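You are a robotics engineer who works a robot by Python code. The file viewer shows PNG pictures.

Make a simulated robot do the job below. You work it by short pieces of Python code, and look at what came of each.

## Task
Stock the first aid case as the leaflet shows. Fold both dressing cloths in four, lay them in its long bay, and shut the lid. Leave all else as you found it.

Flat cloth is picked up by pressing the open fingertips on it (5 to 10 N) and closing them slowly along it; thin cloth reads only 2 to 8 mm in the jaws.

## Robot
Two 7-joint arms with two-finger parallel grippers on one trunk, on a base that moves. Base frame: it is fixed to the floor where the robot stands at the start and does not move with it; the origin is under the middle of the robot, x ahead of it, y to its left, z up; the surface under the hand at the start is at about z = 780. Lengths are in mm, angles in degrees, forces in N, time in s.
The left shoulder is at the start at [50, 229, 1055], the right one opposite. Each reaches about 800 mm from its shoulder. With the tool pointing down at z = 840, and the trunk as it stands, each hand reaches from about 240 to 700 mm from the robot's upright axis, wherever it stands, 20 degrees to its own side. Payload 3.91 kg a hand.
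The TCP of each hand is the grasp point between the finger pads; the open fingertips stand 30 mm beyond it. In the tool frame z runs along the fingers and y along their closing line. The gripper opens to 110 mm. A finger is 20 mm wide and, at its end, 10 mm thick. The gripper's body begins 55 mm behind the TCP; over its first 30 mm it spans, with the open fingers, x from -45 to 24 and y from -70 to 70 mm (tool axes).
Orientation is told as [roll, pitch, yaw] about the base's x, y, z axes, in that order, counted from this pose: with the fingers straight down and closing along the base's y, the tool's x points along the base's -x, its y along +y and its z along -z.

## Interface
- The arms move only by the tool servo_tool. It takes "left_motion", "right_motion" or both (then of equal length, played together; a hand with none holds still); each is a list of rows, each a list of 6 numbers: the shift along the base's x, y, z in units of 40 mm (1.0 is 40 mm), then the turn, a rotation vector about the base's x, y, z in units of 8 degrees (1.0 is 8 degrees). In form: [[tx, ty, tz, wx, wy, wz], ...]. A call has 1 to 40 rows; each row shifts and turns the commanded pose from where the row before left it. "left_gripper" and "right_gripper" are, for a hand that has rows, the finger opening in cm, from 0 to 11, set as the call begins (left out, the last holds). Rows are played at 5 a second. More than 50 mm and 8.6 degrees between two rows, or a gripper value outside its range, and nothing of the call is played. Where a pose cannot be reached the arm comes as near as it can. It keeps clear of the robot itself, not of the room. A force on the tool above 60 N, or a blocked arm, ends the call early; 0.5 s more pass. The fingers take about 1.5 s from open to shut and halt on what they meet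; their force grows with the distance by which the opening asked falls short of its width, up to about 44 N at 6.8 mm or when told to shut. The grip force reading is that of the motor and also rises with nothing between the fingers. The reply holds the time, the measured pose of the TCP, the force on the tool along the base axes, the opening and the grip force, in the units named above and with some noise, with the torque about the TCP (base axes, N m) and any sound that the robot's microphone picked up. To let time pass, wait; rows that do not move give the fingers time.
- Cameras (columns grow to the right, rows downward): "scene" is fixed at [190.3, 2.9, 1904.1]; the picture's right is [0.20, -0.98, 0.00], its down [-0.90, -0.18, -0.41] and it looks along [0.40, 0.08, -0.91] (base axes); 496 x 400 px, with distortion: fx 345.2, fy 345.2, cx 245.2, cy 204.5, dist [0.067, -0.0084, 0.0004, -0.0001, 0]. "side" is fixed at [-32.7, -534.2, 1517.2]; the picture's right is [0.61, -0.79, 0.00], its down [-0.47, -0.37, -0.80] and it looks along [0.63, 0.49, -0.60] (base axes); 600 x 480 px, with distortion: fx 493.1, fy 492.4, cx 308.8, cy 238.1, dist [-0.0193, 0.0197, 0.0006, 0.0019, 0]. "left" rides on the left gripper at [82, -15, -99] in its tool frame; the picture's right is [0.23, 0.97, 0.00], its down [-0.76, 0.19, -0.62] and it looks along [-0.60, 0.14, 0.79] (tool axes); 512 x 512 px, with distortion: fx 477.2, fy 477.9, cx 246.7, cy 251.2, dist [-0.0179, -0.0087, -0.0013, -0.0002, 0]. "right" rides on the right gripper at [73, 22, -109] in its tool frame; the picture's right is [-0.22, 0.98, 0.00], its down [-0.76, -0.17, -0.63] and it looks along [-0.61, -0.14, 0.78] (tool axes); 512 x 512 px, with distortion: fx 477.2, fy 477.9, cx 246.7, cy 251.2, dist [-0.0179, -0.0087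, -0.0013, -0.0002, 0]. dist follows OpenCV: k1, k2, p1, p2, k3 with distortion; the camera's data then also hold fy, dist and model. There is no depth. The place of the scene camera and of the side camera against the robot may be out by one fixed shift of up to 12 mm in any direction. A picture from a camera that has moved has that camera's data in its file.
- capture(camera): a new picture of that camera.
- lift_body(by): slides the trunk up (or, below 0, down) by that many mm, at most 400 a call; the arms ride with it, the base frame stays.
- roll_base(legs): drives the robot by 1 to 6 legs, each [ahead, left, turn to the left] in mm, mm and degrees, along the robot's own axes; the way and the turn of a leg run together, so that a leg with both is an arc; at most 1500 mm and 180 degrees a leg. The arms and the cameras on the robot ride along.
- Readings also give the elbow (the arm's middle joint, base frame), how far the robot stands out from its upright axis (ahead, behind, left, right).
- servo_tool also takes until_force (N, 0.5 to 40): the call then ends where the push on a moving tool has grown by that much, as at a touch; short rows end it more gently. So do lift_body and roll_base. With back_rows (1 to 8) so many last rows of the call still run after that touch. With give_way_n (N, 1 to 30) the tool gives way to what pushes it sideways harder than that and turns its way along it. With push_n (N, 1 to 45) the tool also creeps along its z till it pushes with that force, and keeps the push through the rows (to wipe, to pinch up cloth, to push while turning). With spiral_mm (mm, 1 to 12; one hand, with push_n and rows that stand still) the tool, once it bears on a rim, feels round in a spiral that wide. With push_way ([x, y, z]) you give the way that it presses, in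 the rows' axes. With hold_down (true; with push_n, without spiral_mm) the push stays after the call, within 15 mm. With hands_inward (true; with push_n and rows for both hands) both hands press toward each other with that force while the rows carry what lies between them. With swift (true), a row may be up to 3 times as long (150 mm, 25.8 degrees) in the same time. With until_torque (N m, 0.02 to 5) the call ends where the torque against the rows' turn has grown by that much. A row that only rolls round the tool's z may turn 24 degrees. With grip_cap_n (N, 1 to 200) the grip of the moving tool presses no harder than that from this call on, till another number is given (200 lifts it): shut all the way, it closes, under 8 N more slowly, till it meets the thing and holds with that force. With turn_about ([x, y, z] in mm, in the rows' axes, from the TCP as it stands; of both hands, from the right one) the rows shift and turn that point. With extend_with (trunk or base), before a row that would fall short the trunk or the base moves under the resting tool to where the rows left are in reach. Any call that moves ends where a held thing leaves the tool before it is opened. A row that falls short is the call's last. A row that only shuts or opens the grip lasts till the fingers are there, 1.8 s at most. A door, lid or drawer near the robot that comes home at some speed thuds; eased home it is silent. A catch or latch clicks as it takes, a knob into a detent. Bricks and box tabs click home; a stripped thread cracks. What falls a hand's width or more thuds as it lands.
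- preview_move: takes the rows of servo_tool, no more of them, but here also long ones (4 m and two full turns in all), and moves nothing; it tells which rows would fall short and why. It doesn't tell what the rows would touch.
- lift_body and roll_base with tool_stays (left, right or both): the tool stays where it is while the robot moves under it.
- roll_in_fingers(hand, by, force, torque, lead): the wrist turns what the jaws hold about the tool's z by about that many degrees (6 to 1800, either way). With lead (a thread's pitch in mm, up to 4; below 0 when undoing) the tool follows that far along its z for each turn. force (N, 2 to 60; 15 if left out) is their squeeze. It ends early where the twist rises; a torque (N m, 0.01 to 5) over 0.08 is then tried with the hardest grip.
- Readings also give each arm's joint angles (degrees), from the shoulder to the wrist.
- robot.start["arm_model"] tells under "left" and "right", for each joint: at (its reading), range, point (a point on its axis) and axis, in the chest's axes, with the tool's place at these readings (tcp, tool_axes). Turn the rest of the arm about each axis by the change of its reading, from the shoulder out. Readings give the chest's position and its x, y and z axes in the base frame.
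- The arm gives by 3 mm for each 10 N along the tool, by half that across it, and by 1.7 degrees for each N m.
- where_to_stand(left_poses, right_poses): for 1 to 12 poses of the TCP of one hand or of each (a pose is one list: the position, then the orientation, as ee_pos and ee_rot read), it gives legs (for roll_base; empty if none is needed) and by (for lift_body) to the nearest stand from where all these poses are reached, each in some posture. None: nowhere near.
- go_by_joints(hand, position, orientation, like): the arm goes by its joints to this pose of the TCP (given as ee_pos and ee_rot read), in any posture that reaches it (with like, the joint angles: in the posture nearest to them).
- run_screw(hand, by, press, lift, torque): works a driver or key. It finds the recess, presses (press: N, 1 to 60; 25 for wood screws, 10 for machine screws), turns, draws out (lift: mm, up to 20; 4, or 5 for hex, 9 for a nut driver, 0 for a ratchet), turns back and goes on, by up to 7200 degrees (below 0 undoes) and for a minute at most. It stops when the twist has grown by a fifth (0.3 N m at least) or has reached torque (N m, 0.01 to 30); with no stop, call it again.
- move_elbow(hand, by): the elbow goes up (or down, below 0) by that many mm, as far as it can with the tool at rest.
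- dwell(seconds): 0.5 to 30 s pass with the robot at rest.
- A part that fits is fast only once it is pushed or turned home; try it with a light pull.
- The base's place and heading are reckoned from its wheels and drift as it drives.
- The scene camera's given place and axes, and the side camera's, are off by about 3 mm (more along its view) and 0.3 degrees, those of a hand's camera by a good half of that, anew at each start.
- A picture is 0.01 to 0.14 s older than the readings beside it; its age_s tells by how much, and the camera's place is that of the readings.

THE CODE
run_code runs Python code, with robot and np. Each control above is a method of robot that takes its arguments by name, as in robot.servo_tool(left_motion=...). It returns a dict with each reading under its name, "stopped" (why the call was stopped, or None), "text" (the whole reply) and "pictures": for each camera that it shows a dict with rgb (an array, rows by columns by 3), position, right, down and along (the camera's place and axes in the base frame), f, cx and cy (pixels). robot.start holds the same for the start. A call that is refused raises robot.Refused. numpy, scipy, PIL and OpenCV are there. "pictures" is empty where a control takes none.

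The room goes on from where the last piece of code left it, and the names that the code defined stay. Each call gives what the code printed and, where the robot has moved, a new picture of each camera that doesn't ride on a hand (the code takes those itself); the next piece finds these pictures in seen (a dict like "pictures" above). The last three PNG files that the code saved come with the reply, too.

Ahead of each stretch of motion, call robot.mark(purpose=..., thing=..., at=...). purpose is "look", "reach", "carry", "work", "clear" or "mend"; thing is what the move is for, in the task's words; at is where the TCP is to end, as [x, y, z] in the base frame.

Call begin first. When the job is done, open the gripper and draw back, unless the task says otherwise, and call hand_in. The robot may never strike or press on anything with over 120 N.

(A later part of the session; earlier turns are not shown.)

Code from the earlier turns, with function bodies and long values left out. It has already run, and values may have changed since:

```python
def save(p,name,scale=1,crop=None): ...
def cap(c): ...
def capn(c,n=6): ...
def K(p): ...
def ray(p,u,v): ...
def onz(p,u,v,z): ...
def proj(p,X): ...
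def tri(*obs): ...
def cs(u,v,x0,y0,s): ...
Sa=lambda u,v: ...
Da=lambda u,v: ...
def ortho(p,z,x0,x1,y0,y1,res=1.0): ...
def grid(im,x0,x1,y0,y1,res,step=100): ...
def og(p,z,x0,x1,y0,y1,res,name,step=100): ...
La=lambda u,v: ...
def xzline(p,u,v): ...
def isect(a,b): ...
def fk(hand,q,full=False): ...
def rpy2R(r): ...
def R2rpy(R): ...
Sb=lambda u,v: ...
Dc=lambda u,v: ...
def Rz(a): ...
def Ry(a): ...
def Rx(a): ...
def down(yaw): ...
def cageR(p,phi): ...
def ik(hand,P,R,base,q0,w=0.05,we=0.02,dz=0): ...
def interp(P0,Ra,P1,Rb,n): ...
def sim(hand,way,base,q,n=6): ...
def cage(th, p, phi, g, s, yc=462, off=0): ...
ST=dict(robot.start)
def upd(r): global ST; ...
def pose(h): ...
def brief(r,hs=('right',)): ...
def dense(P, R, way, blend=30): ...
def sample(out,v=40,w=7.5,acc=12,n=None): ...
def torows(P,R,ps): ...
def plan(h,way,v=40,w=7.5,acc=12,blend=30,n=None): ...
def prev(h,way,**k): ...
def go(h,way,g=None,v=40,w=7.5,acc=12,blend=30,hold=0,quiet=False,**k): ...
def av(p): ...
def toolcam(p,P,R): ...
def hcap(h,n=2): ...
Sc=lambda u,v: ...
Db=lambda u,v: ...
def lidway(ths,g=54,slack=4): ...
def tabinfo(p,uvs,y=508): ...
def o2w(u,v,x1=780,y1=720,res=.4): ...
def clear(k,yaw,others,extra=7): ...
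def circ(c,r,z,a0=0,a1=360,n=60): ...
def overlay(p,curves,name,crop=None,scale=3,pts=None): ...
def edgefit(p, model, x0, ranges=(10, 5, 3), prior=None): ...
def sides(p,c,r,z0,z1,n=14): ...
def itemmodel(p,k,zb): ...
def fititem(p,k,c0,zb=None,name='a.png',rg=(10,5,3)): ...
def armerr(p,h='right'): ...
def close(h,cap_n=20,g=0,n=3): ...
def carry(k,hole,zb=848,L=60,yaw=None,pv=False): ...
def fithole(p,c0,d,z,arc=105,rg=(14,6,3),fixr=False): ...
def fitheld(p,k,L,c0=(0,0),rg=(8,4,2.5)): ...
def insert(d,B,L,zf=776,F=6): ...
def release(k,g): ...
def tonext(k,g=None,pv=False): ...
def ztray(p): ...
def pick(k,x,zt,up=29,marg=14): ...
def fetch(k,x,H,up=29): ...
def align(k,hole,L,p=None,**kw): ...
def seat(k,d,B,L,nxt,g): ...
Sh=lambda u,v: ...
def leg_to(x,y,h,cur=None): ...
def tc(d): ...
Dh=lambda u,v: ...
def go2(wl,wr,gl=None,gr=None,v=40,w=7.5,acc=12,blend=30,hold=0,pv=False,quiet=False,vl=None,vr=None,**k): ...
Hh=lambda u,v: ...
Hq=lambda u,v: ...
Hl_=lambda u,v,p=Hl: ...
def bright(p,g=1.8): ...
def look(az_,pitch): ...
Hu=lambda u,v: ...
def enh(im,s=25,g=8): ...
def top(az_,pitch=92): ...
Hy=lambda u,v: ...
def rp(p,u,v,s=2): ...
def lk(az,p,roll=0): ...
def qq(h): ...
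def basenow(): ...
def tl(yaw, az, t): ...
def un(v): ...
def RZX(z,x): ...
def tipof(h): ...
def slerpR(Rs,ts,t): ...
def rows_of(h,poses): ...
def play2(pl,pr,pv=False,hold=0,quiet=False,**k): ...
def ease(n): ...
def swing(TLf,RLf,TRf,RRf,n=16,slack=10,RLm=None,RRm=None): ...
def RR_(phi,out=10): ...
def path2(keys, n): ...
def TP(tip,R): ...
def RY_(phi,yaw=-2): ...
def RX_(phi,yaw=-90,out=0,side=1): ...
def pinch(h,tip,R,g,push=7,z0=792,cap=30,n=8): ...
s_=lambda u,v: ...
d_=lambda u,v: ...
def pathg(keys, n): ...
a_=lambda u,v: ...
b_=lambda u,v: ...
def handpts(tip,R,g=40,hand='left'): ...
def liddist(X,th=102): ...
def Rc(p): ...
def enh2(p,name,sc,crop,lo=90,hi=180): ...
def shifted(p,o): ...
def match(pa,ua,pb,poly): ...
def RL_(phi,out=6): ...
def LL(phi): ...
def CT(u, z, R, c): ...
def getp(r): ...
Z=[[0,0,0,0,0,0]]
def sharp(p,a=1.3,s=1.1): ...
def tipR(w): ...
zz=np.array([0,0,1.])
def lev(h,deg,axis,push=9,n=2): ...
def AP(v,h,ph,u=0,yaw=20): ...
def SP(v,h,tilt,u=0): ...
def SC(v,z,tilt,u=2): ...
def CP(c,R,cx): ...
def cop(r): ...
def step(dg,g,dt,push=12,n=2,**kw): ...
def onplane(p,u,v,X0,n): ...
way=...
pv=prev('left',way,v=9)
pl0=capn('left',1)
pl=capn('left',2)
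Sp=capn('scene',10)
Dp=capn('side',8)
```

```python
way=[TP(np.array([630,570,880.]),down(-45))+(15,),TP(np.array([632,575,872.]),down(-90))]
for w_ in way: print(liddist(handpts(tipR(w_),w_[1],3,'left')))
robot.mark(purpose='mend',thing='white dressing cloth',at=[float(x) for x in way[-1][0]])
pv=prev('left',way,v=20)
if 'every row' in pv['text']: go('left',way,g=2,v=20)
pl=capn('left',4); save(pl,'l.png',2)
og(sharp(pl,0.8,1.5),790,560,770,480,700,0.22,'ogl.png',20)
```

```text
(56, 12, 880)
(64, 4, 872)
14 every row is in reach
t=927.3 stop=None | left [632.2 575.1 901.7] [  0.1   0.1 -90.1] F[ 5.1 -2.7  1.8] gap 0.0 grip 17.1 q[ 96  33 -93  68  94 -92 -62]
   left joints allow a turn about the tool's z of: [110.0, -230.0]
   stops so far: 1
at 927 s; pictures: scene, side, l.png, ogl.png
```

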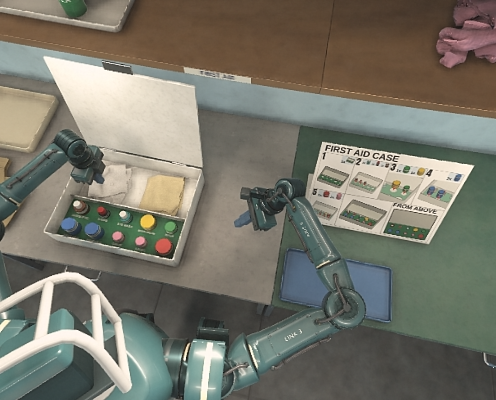

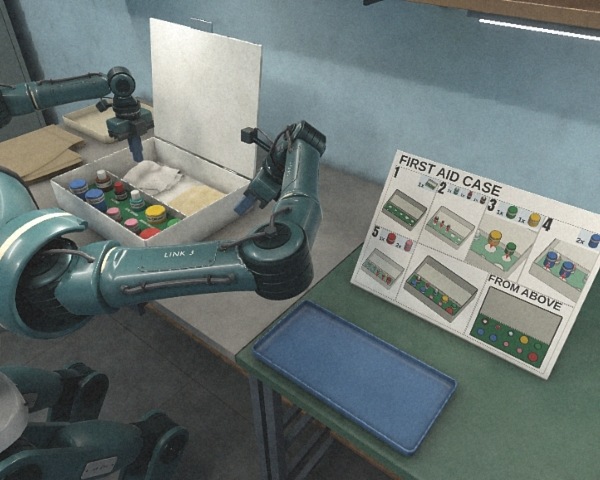

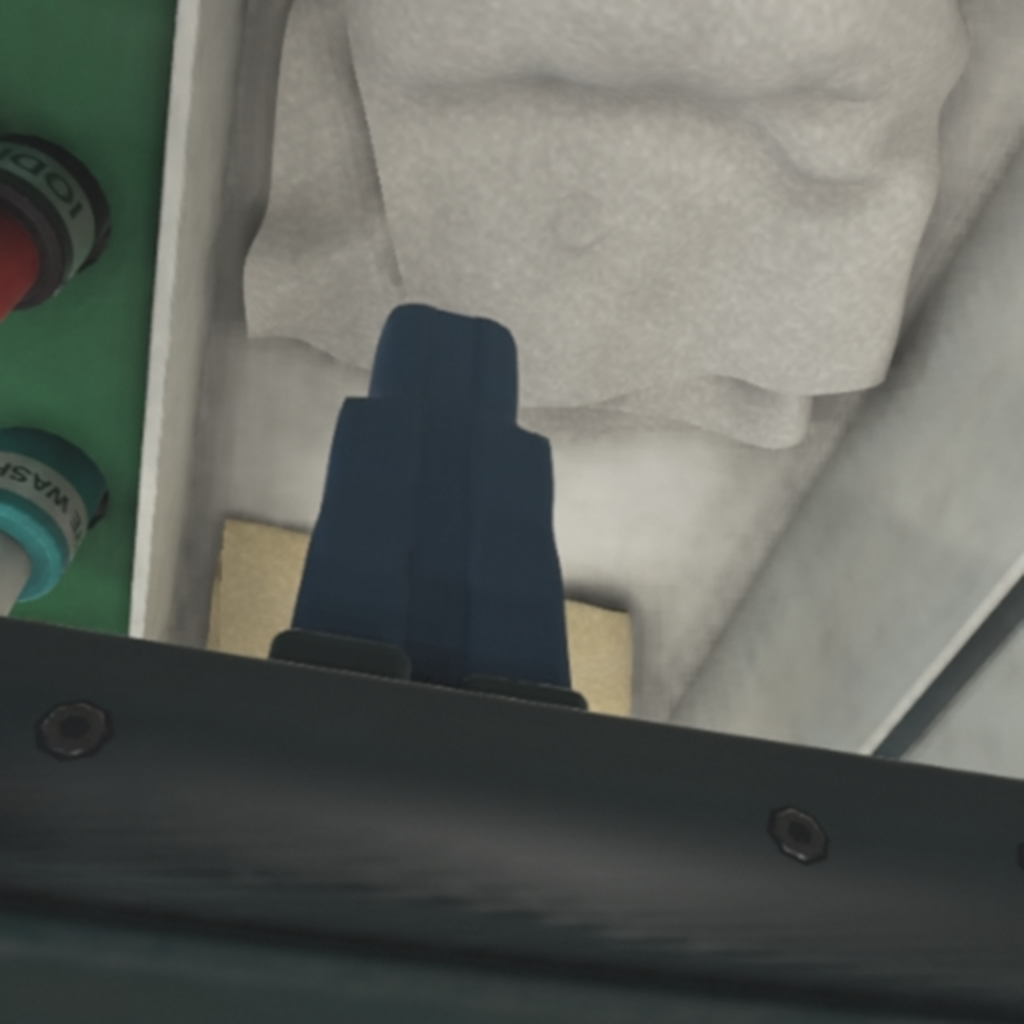

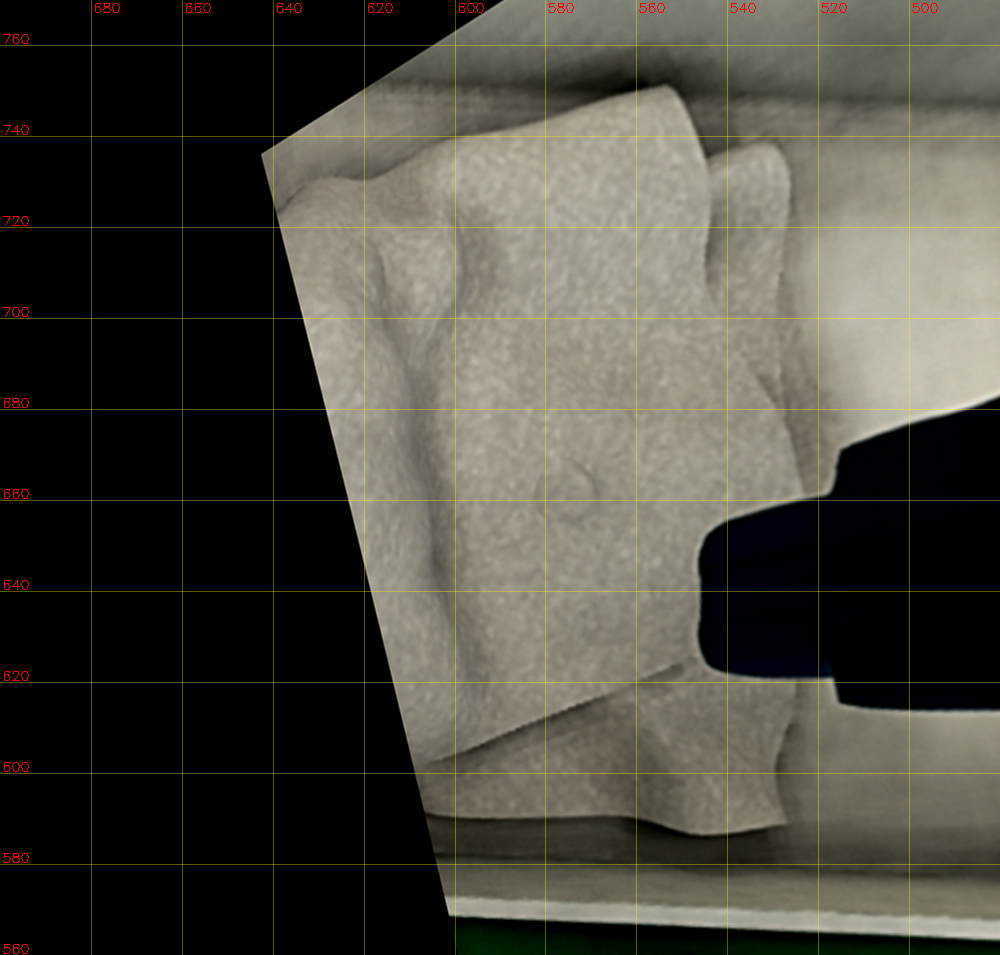

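```python
Rh=tl(-91,89,14)
def HP(y,z): return CP([667,y,z],Rh,-10)
way=[HP(588,830)+(10,),HP(590,797)+(6,),HP(612,792)+(5,),HP(640,791)]
for w_ in way+[HP(640,850)]:
    X=handpts(tipR(w_),w_[1],50,'left'); m=(X[:,1]>668)|(X[:,0]>742)|(X[:,0]<582); print(np.round(tipR(w_)),liddist(X)[0], X[m][:,2].min() if m.any() else None, X[X[:,2]<870][:,1].max() if (X[:,2]<870).any() else None)
robot.mark(purpose='work',thing='white dressing cloth',at=[float(x) for x in way[-1][0]])
pv=prev('left',way,v=12)
if 'every row' in pv['text']: go('left',way,g=50,v=12)
pl=capn('left',2); save(pl,'l.png',2)
Dp=capn('side',4); save(sharp(Dp,1.0),'side.png',9,(110,145,235,225))
```

```text
[667. 598. 832.] 19 973.0442875252057 608.013793136048
[667. 600. 799.] 13 940.0442875252057 610.013793136048
[667. 622. 794.] 12 935.0442875252057 632.013793136048
[667. 650. 793.] 12 923.3997241188204 660.013793136048
[667. 650. 852.] 24 982.3997241188204 660.013793136048
13 every row is in reach
t=930.1 stop=None | left [667.  642.9 823.2] [  0.   13.7 -91. ] F[ 5.3 -3.5  2.9] gap 50.1 grip 0.2 q[  90   27 -100   52   83  -86  -72]
   left joints allow a turn about the tool's z of: [100.0, -240.0]
   stops so far: 1
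at 930 s; pictures: scene, side, l.png, side.png
```

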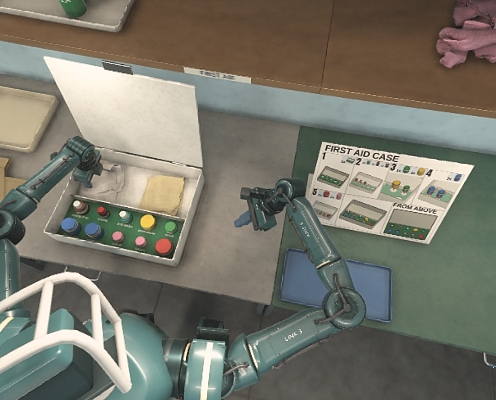

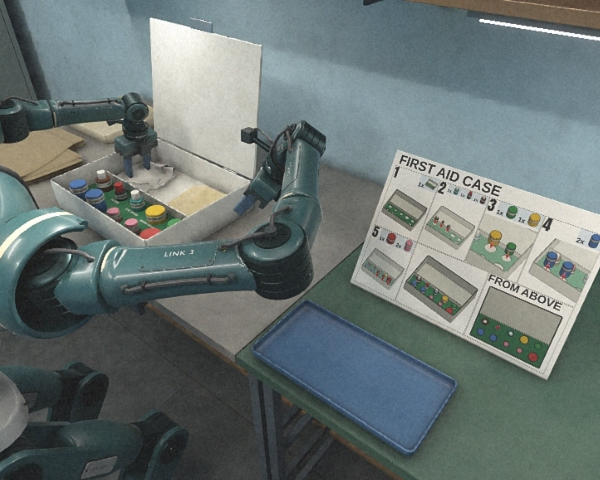

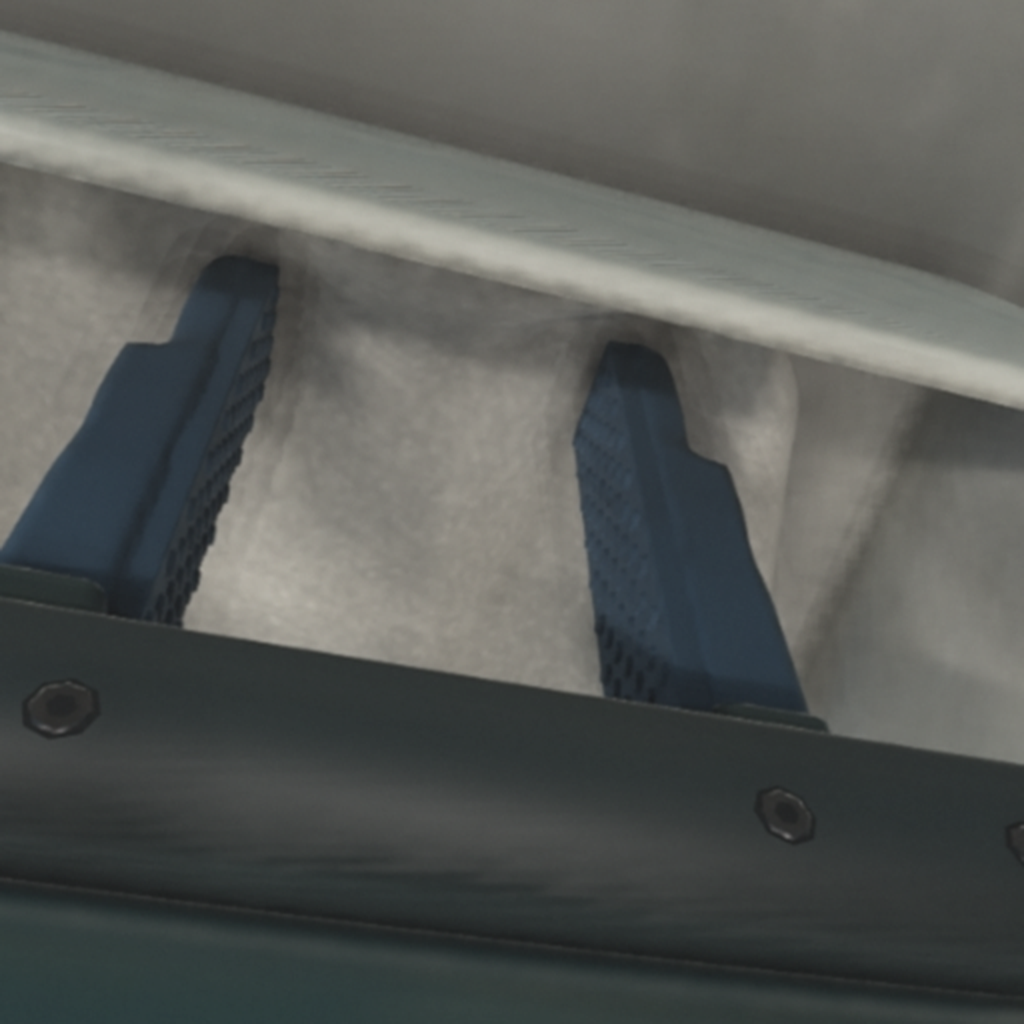

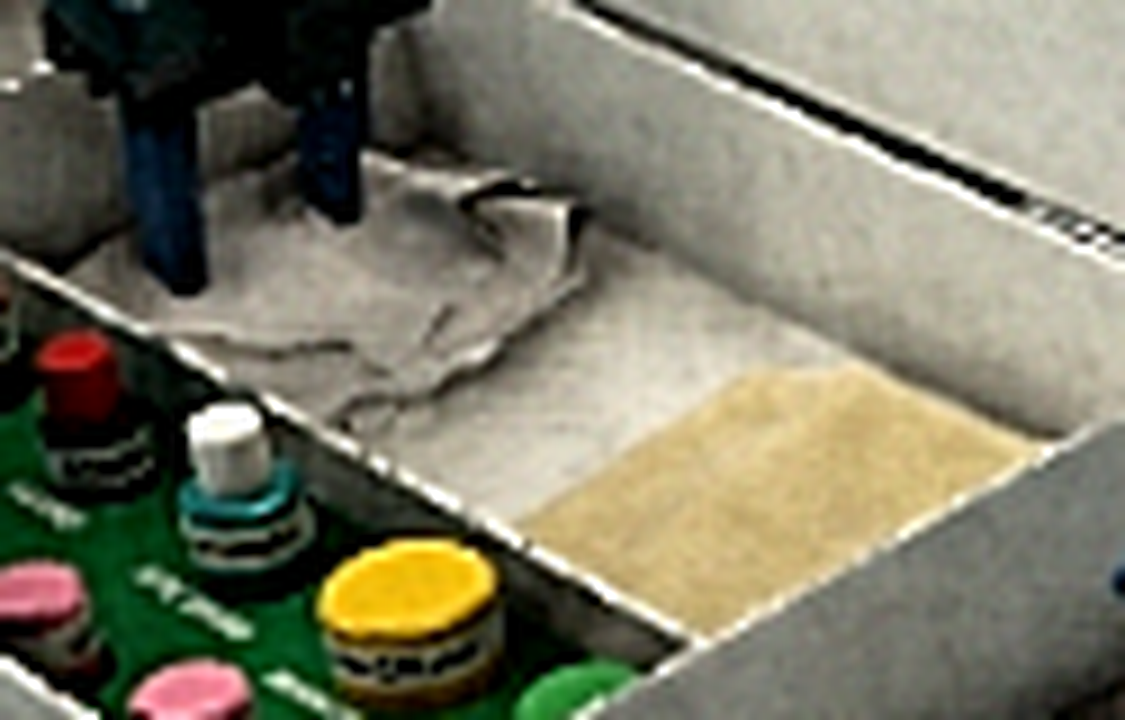

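```python
t0=tipof('left')
way=[TP(t0+np.array([0,-3,35.]),Rh)+(10,),TP(np.array([660,590,870.]),down(-91))]
robot.mark(purpose='mend',thing='white dressing cloth',at=[float(x) for x in way[-1][0]])
go('left',way,v=18)
pl=capn('left',4); save(pl,'l.png',2)
og(sharp(pl,0.8,1.5),790,560,770,480,700,0.22,'ogl.png',20)
Sp=capn('scene',10); og(sharp(Sp,1.0),797,550,770,480,700,0.22,'og.png',20)
```

```text
t=931.9 stop=None | left [660.  589.8 900.4] [  0.1   0.4 -91.1] F[ 5.1 -2.4  2.2] gap 50.1 grip 0.2 q[ 95  29 -93  56  94 -92 -70]
   left joints allow a turn about the tool's z of: [100.0, -240.0]
   stops so far: 1
at 932 s; pictures: scene, side, l.png, ogl.png, og.png
```

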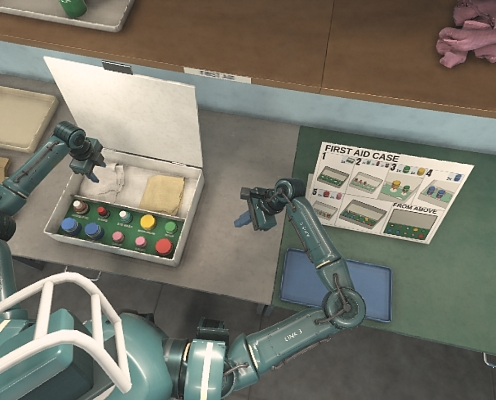

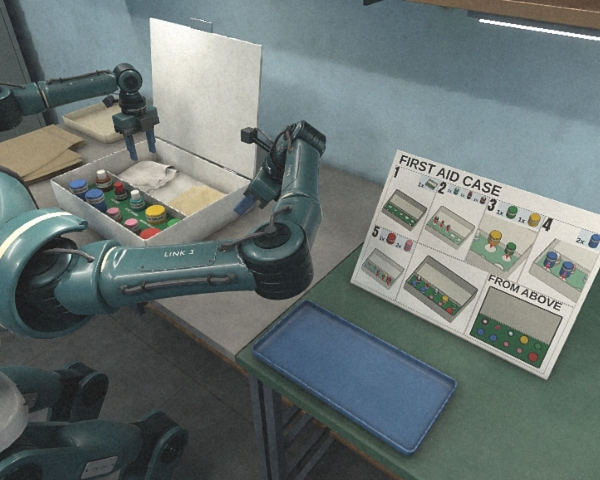

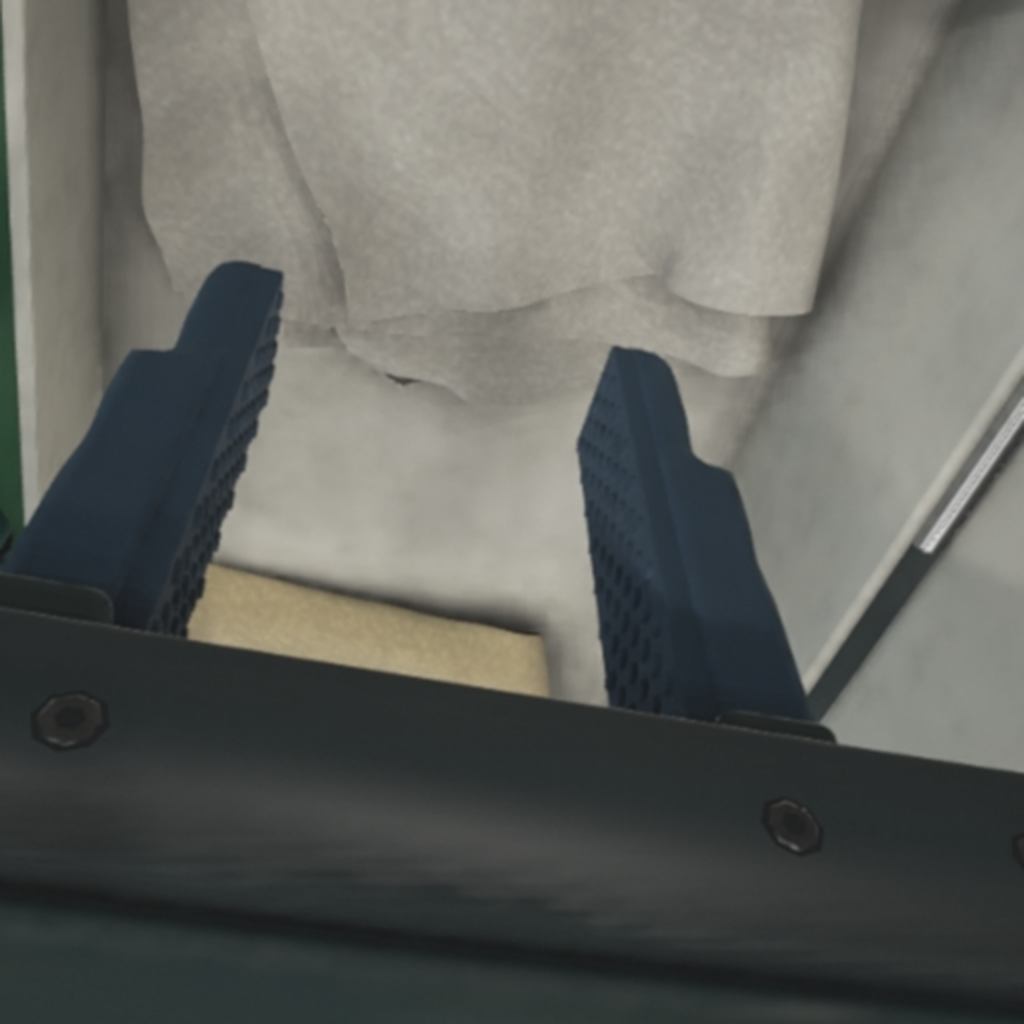

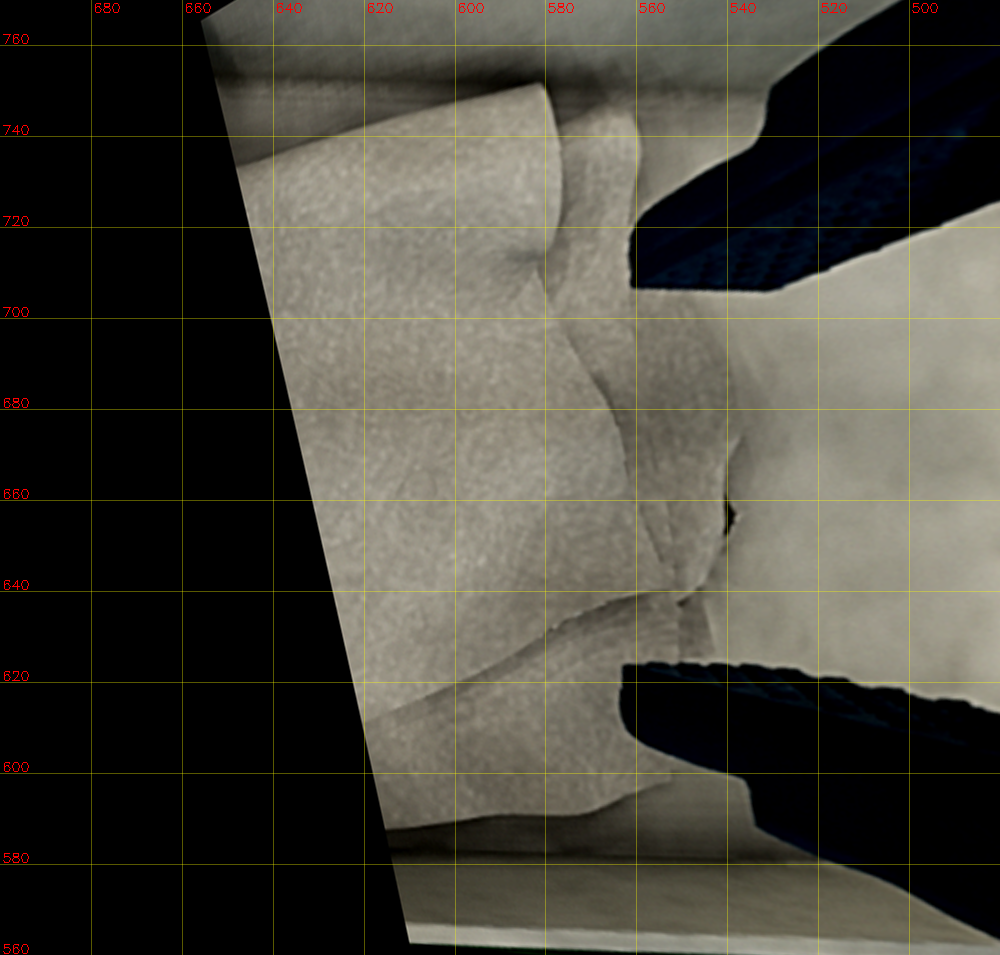

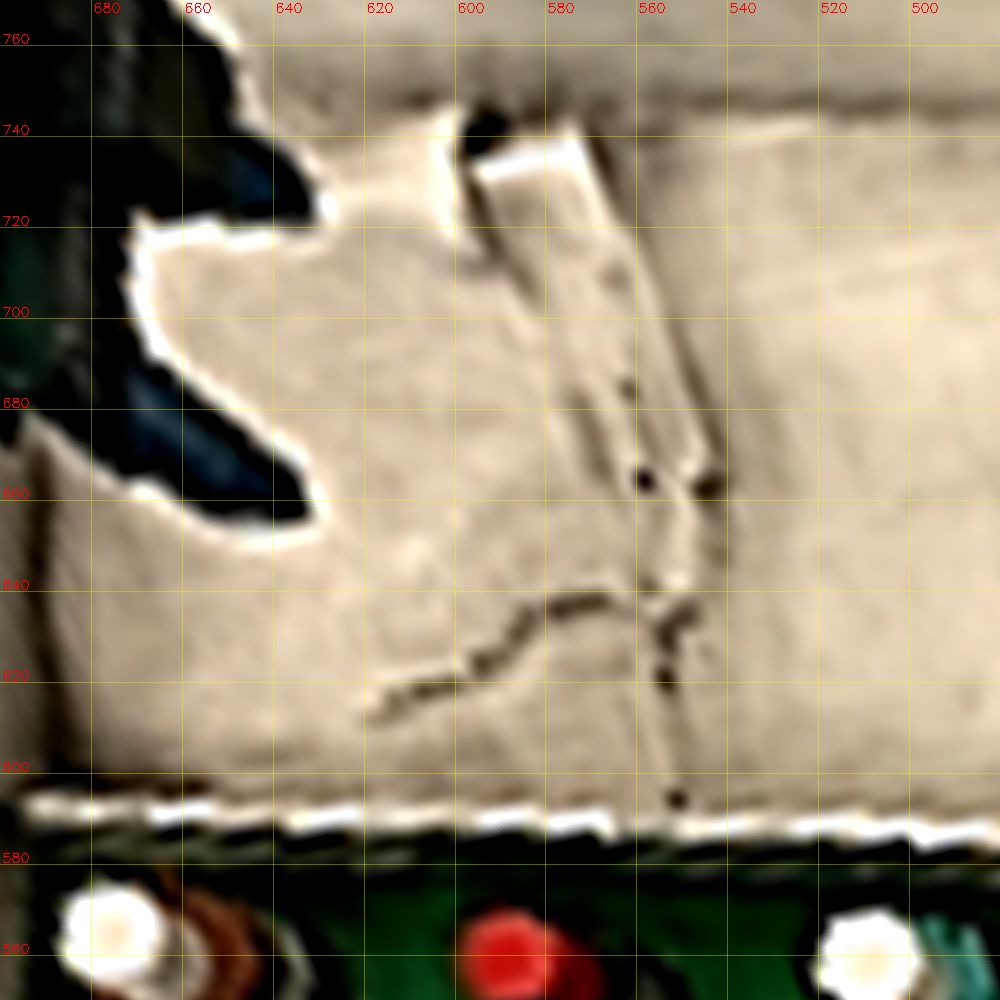

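```python
Rd=down(-91)
robot.mark(purpose='mend',thing='white dressing cloth',at=[667.,556.,817.])
go('left',[TP(np.array([667,598,805.]),Rd)+(6,),TP(np.array([667,598,790.5]),Rd)],g=54,v=16,quiet=True)
print(ST['left_force'],ST['left_torque']); F0=np.array(ST['left_force']);T0=np.array(ST['left_torque'])
r=robot.servo_tool(left_motion=Z*5,push_n=float(F0[2]+3),push_way=[0,0,-1]); upd(r)
u_=np.array([1.,0,0]); v_=np.array([0,1.,0]); cop(r)
```

```text
[5.3, -2.5, 2.2] [0.37, 0.56, -0.03]
[666.9 598.  786.9] [0.0, 0.0, -90.8] [-0.1  0.1  1.7] [np.float64(0.02), np.float64(0.02), np.float64(0.0)] cop u,v -10 10
at 935 s; pictures: scene, side
```

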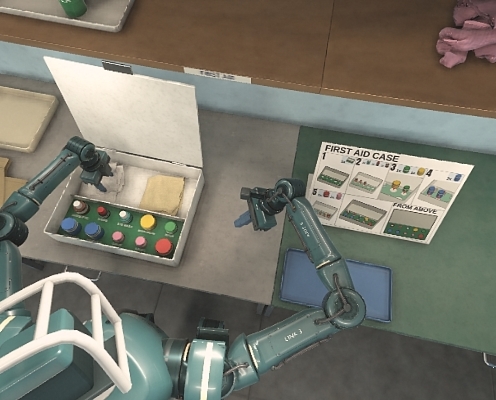

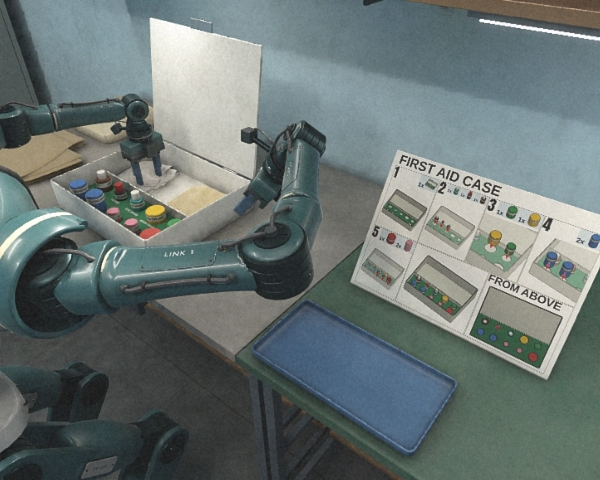

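```python
pl0=capn('left',2)
r=robot.servo_tool(left_motion=[[0,-4/40,0,0,0,0]]*5,push_n=float(F0[2]+2),push_way=[0,0,-1]); upd(r); cop(r)
pl=capn('left',2)
og(sharp(pl0,0.8,1.5),787,560,770,480,700,0.3,'ogl0.png',20)
og(sharp(pl,0.8,1.5),787,560,770,480,700,0.3,'ogl.png',20)
Dp=capn('side',4); save(sharp(Dp,1.0),'side.png',9,(110,145,235,225))
```

```text
[666.7 578.2 786.9] [0.1, 0.0, -90.8] [-0.3  1.3  2.4] [np.float64(0.04), np.float64(-0.03), np.float64(0.0)] cop u,v 16 0
at 937 s; pictures: scene, side, ogl0.png, ogl.png, side.png
```

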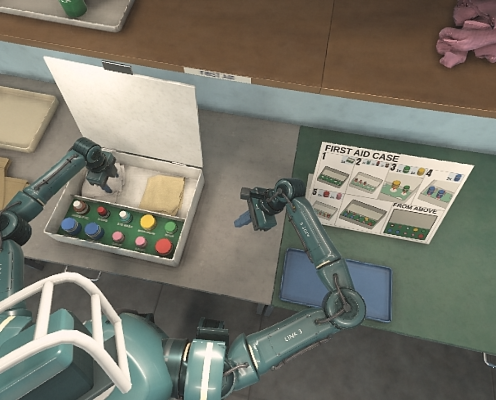

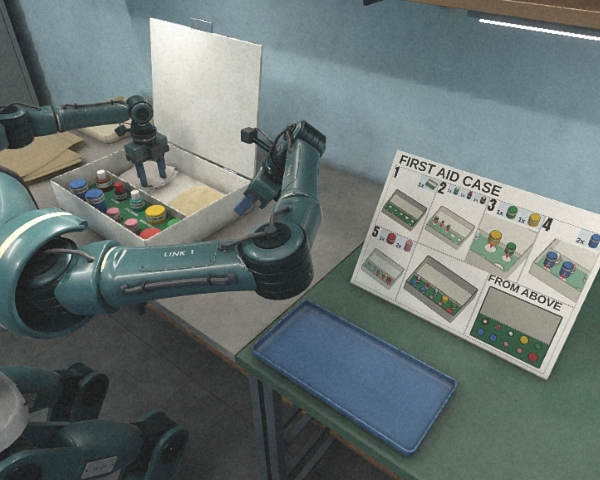

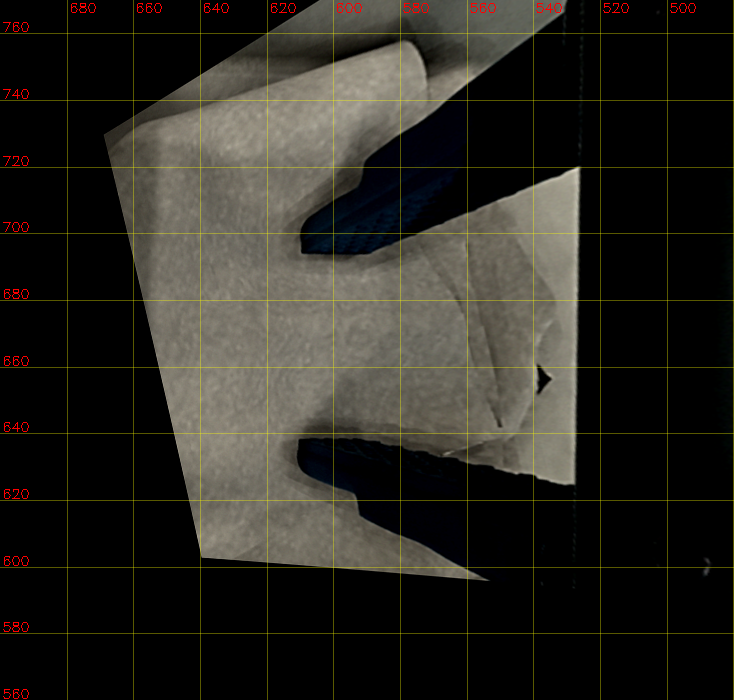

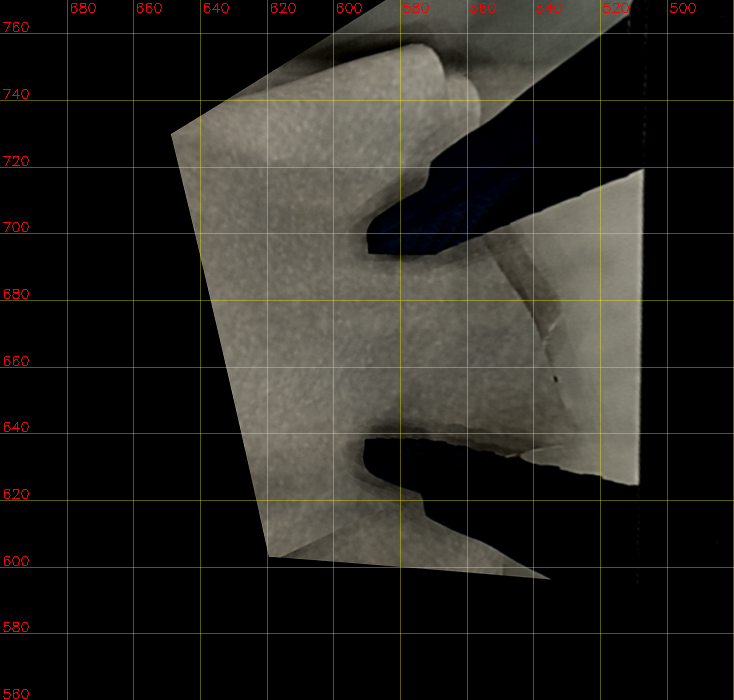

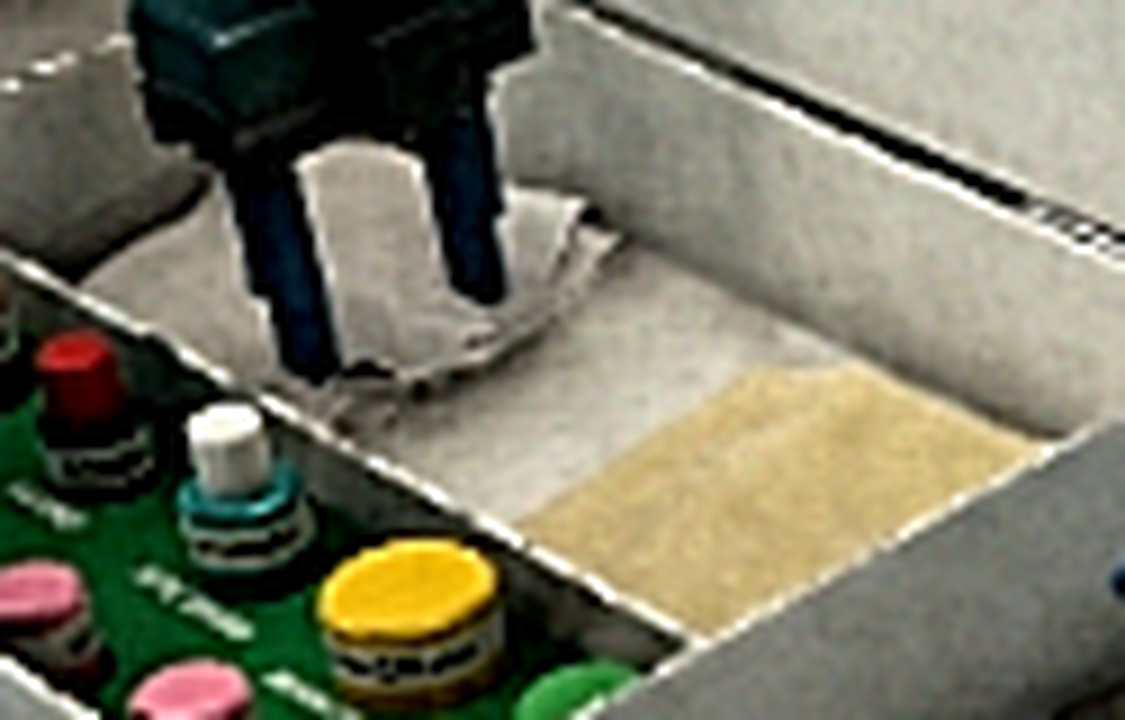

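```python
robot.mark(purpose='mend',thing='white dressing cloth',at=[646.,586.,817.])
r=robot.servo_tool(left_motion=[[-3.6/40,1.4/40,0,0,0,0]]*6,push_n=float(F0[2]+2),push_way=[0,0,-1]); upd(r); cop(r)
t0=tipof('left')
go('left',[TP(t0+np.array([0,0,30.]),Rd)+(10,),TP(np.array([655,612,880.]),Rd)],v=18)
pl=capn('left',4); save(pl,'l.png',2)
og(sharp(pl,0.8,1.5),789,560,770,480,700,0.22,'ogl.png',20)
Dp=capn('side',6); save(sharp(Dp,1.0),'side.png',9,(110,145,235,225))
```

```text
[646.  586.4 786.9] [0.3, 0.0, -90.8] [ 0.7 -0.4  2. ] [np.float64(0.01), np.float64(-0.07), np.float64(-0.01)] cop u,v 25 11
t=940.3 stop=None | left [654.9 611.5 910.1] [ -0.4  -0.1 -90.9] F[ 5.2 -2.5  2.2] gap 54.1 grip 0.1 q[ 94  31 -88  56  91 -95 -72]
   left joints allow a turn about the tool's z of: [100.0, -240.0]
   stops so far: 1
at 940 s; pictures: scene, side, l.png, ogl.png, side.png
```

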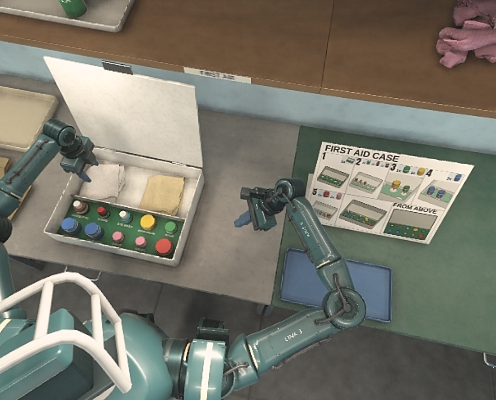

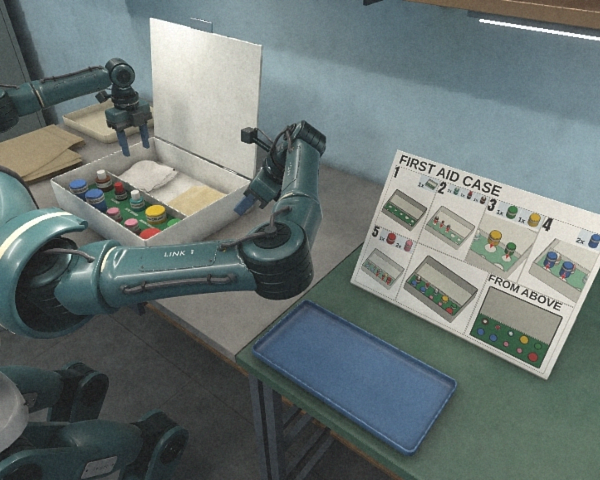

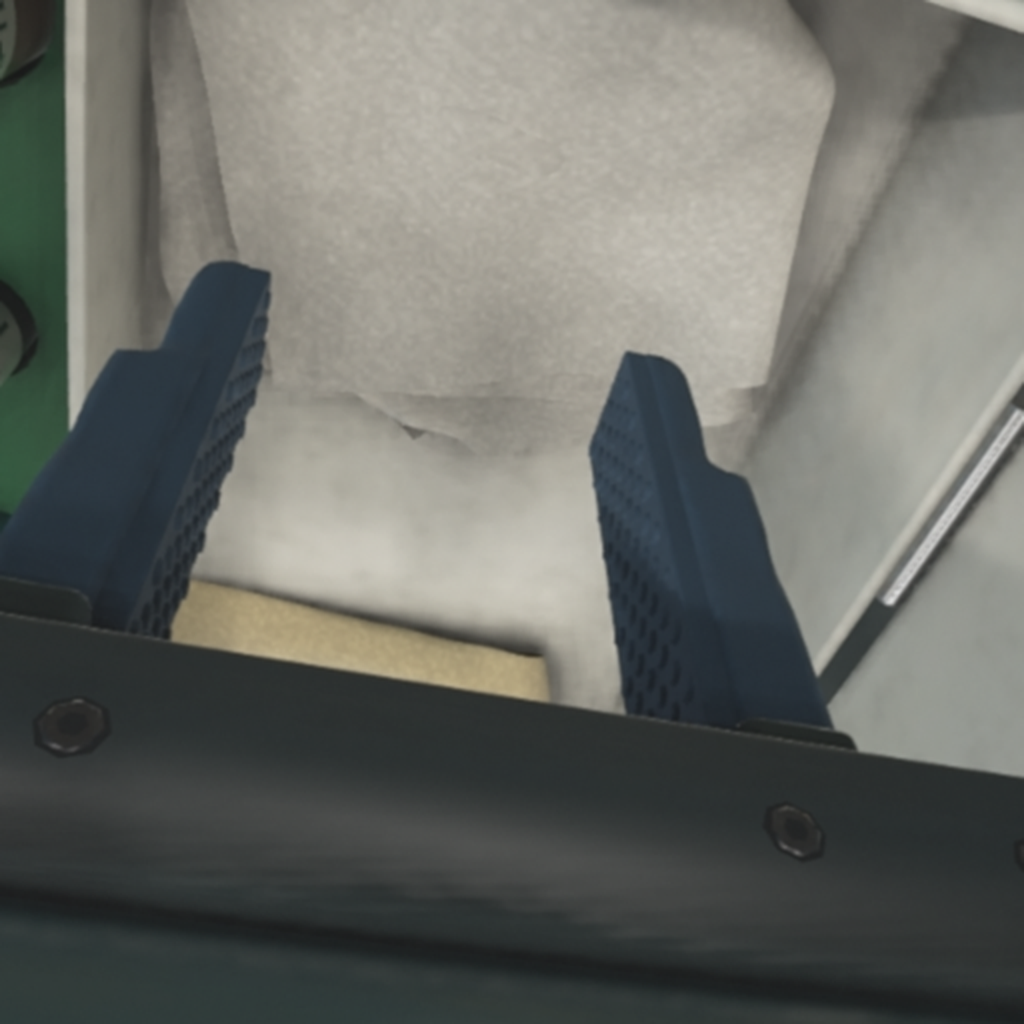

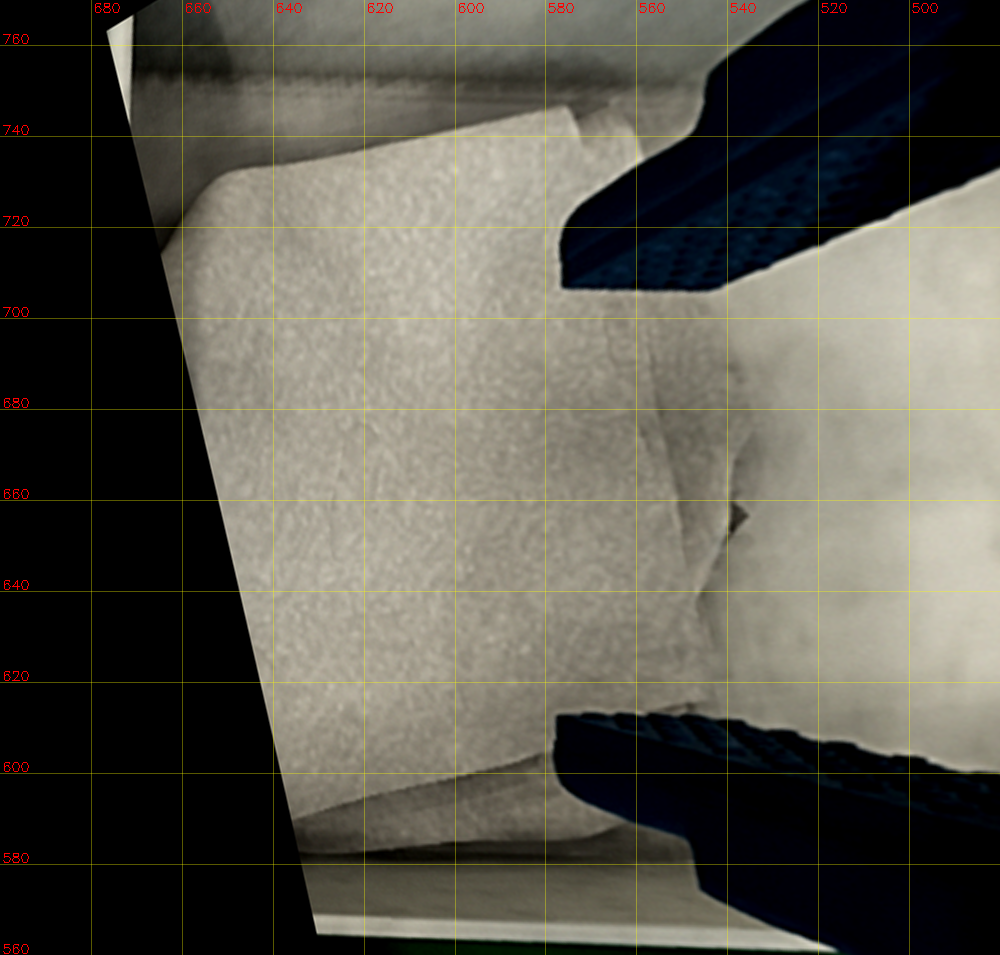

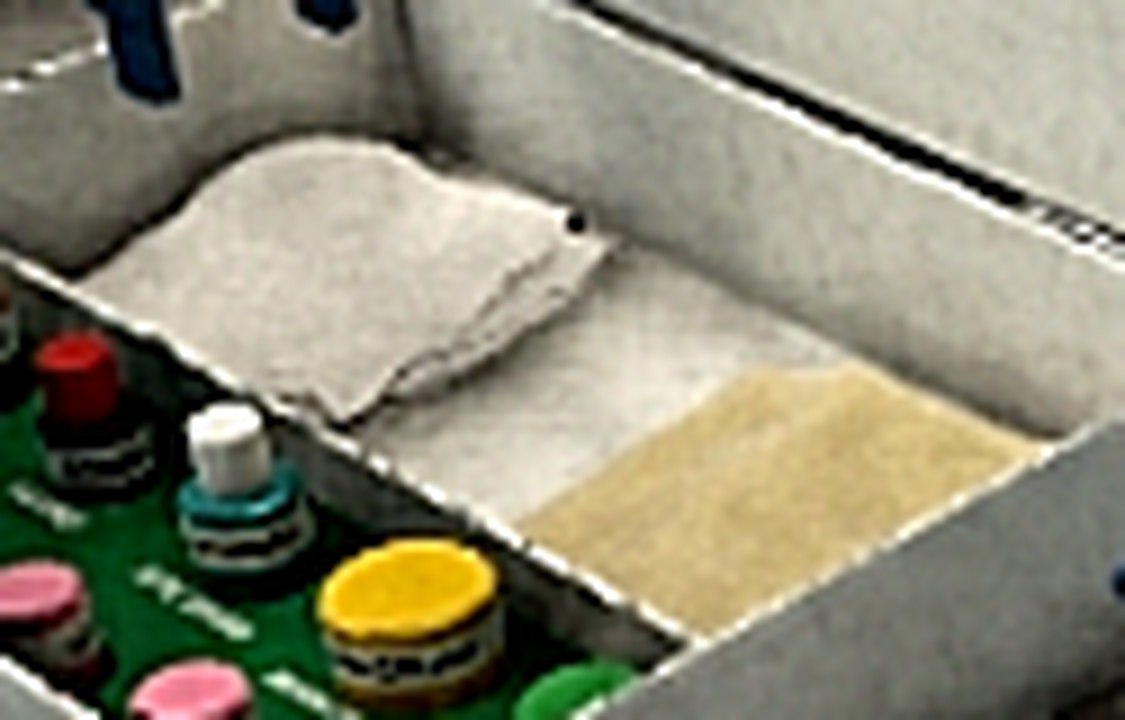

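```python
Rw=tl(6,6,14)
print(np.round(Rw,2))
wA=CP([668,540,800],Rw,10)
way=[TP(np.array([660,570,868.]),down(-40))+(15,),(wA[0]+35*zz,Rw,10),wA]
for w_ in way:
    X=handpts(tipR(w_),w_[1],2,'left'); m=(X[:,1]>668)|(X[:,0]>742)|(X[:,0]<582); print(np.round(tipR(w_)),liddist(X)[0], X[m][:,2].min() if m.any() else None)
robot.mark(purpose='mend',thing='white dressing cloth',at=[float(x) for x in wA[0]])
pv=prev('left',way,v=22)
if 'every row' in pv['text']: go('left',way,g=0,v=22)
pl=capn('left',4); save(sharp(pl,0.8,1.5),'l.png',2)
og(sharp(pl,0.8,1.5),787,600,770,480,640,0.18,'ogl.png',10)
```

```text
[[-1.  -0.1  0.2]
 [-0.1  1.   0. ]
 [-0.2  0.  -1. ]]
[660. 570. 868.] 26 987.0
[678. 541. 837.] 52 927.7245332404748
[678. 541. 802.] 45 892.7245332404748
17 every row is in reach
t=944.7 stop=None | left [668.9 541.3 831.5] [  0.2 -14.1   5.8] F[-0.3 -0.3 -0.1] gap 0.0 grip 0.0 q[ 88  31 -94  73  80 -75  42]
   left joints allow a turn about the tool's z of: [210.0, -130.0]
   stops so far: 1
at 945 s; pictures: scene, side, l.png, ogl.png
```

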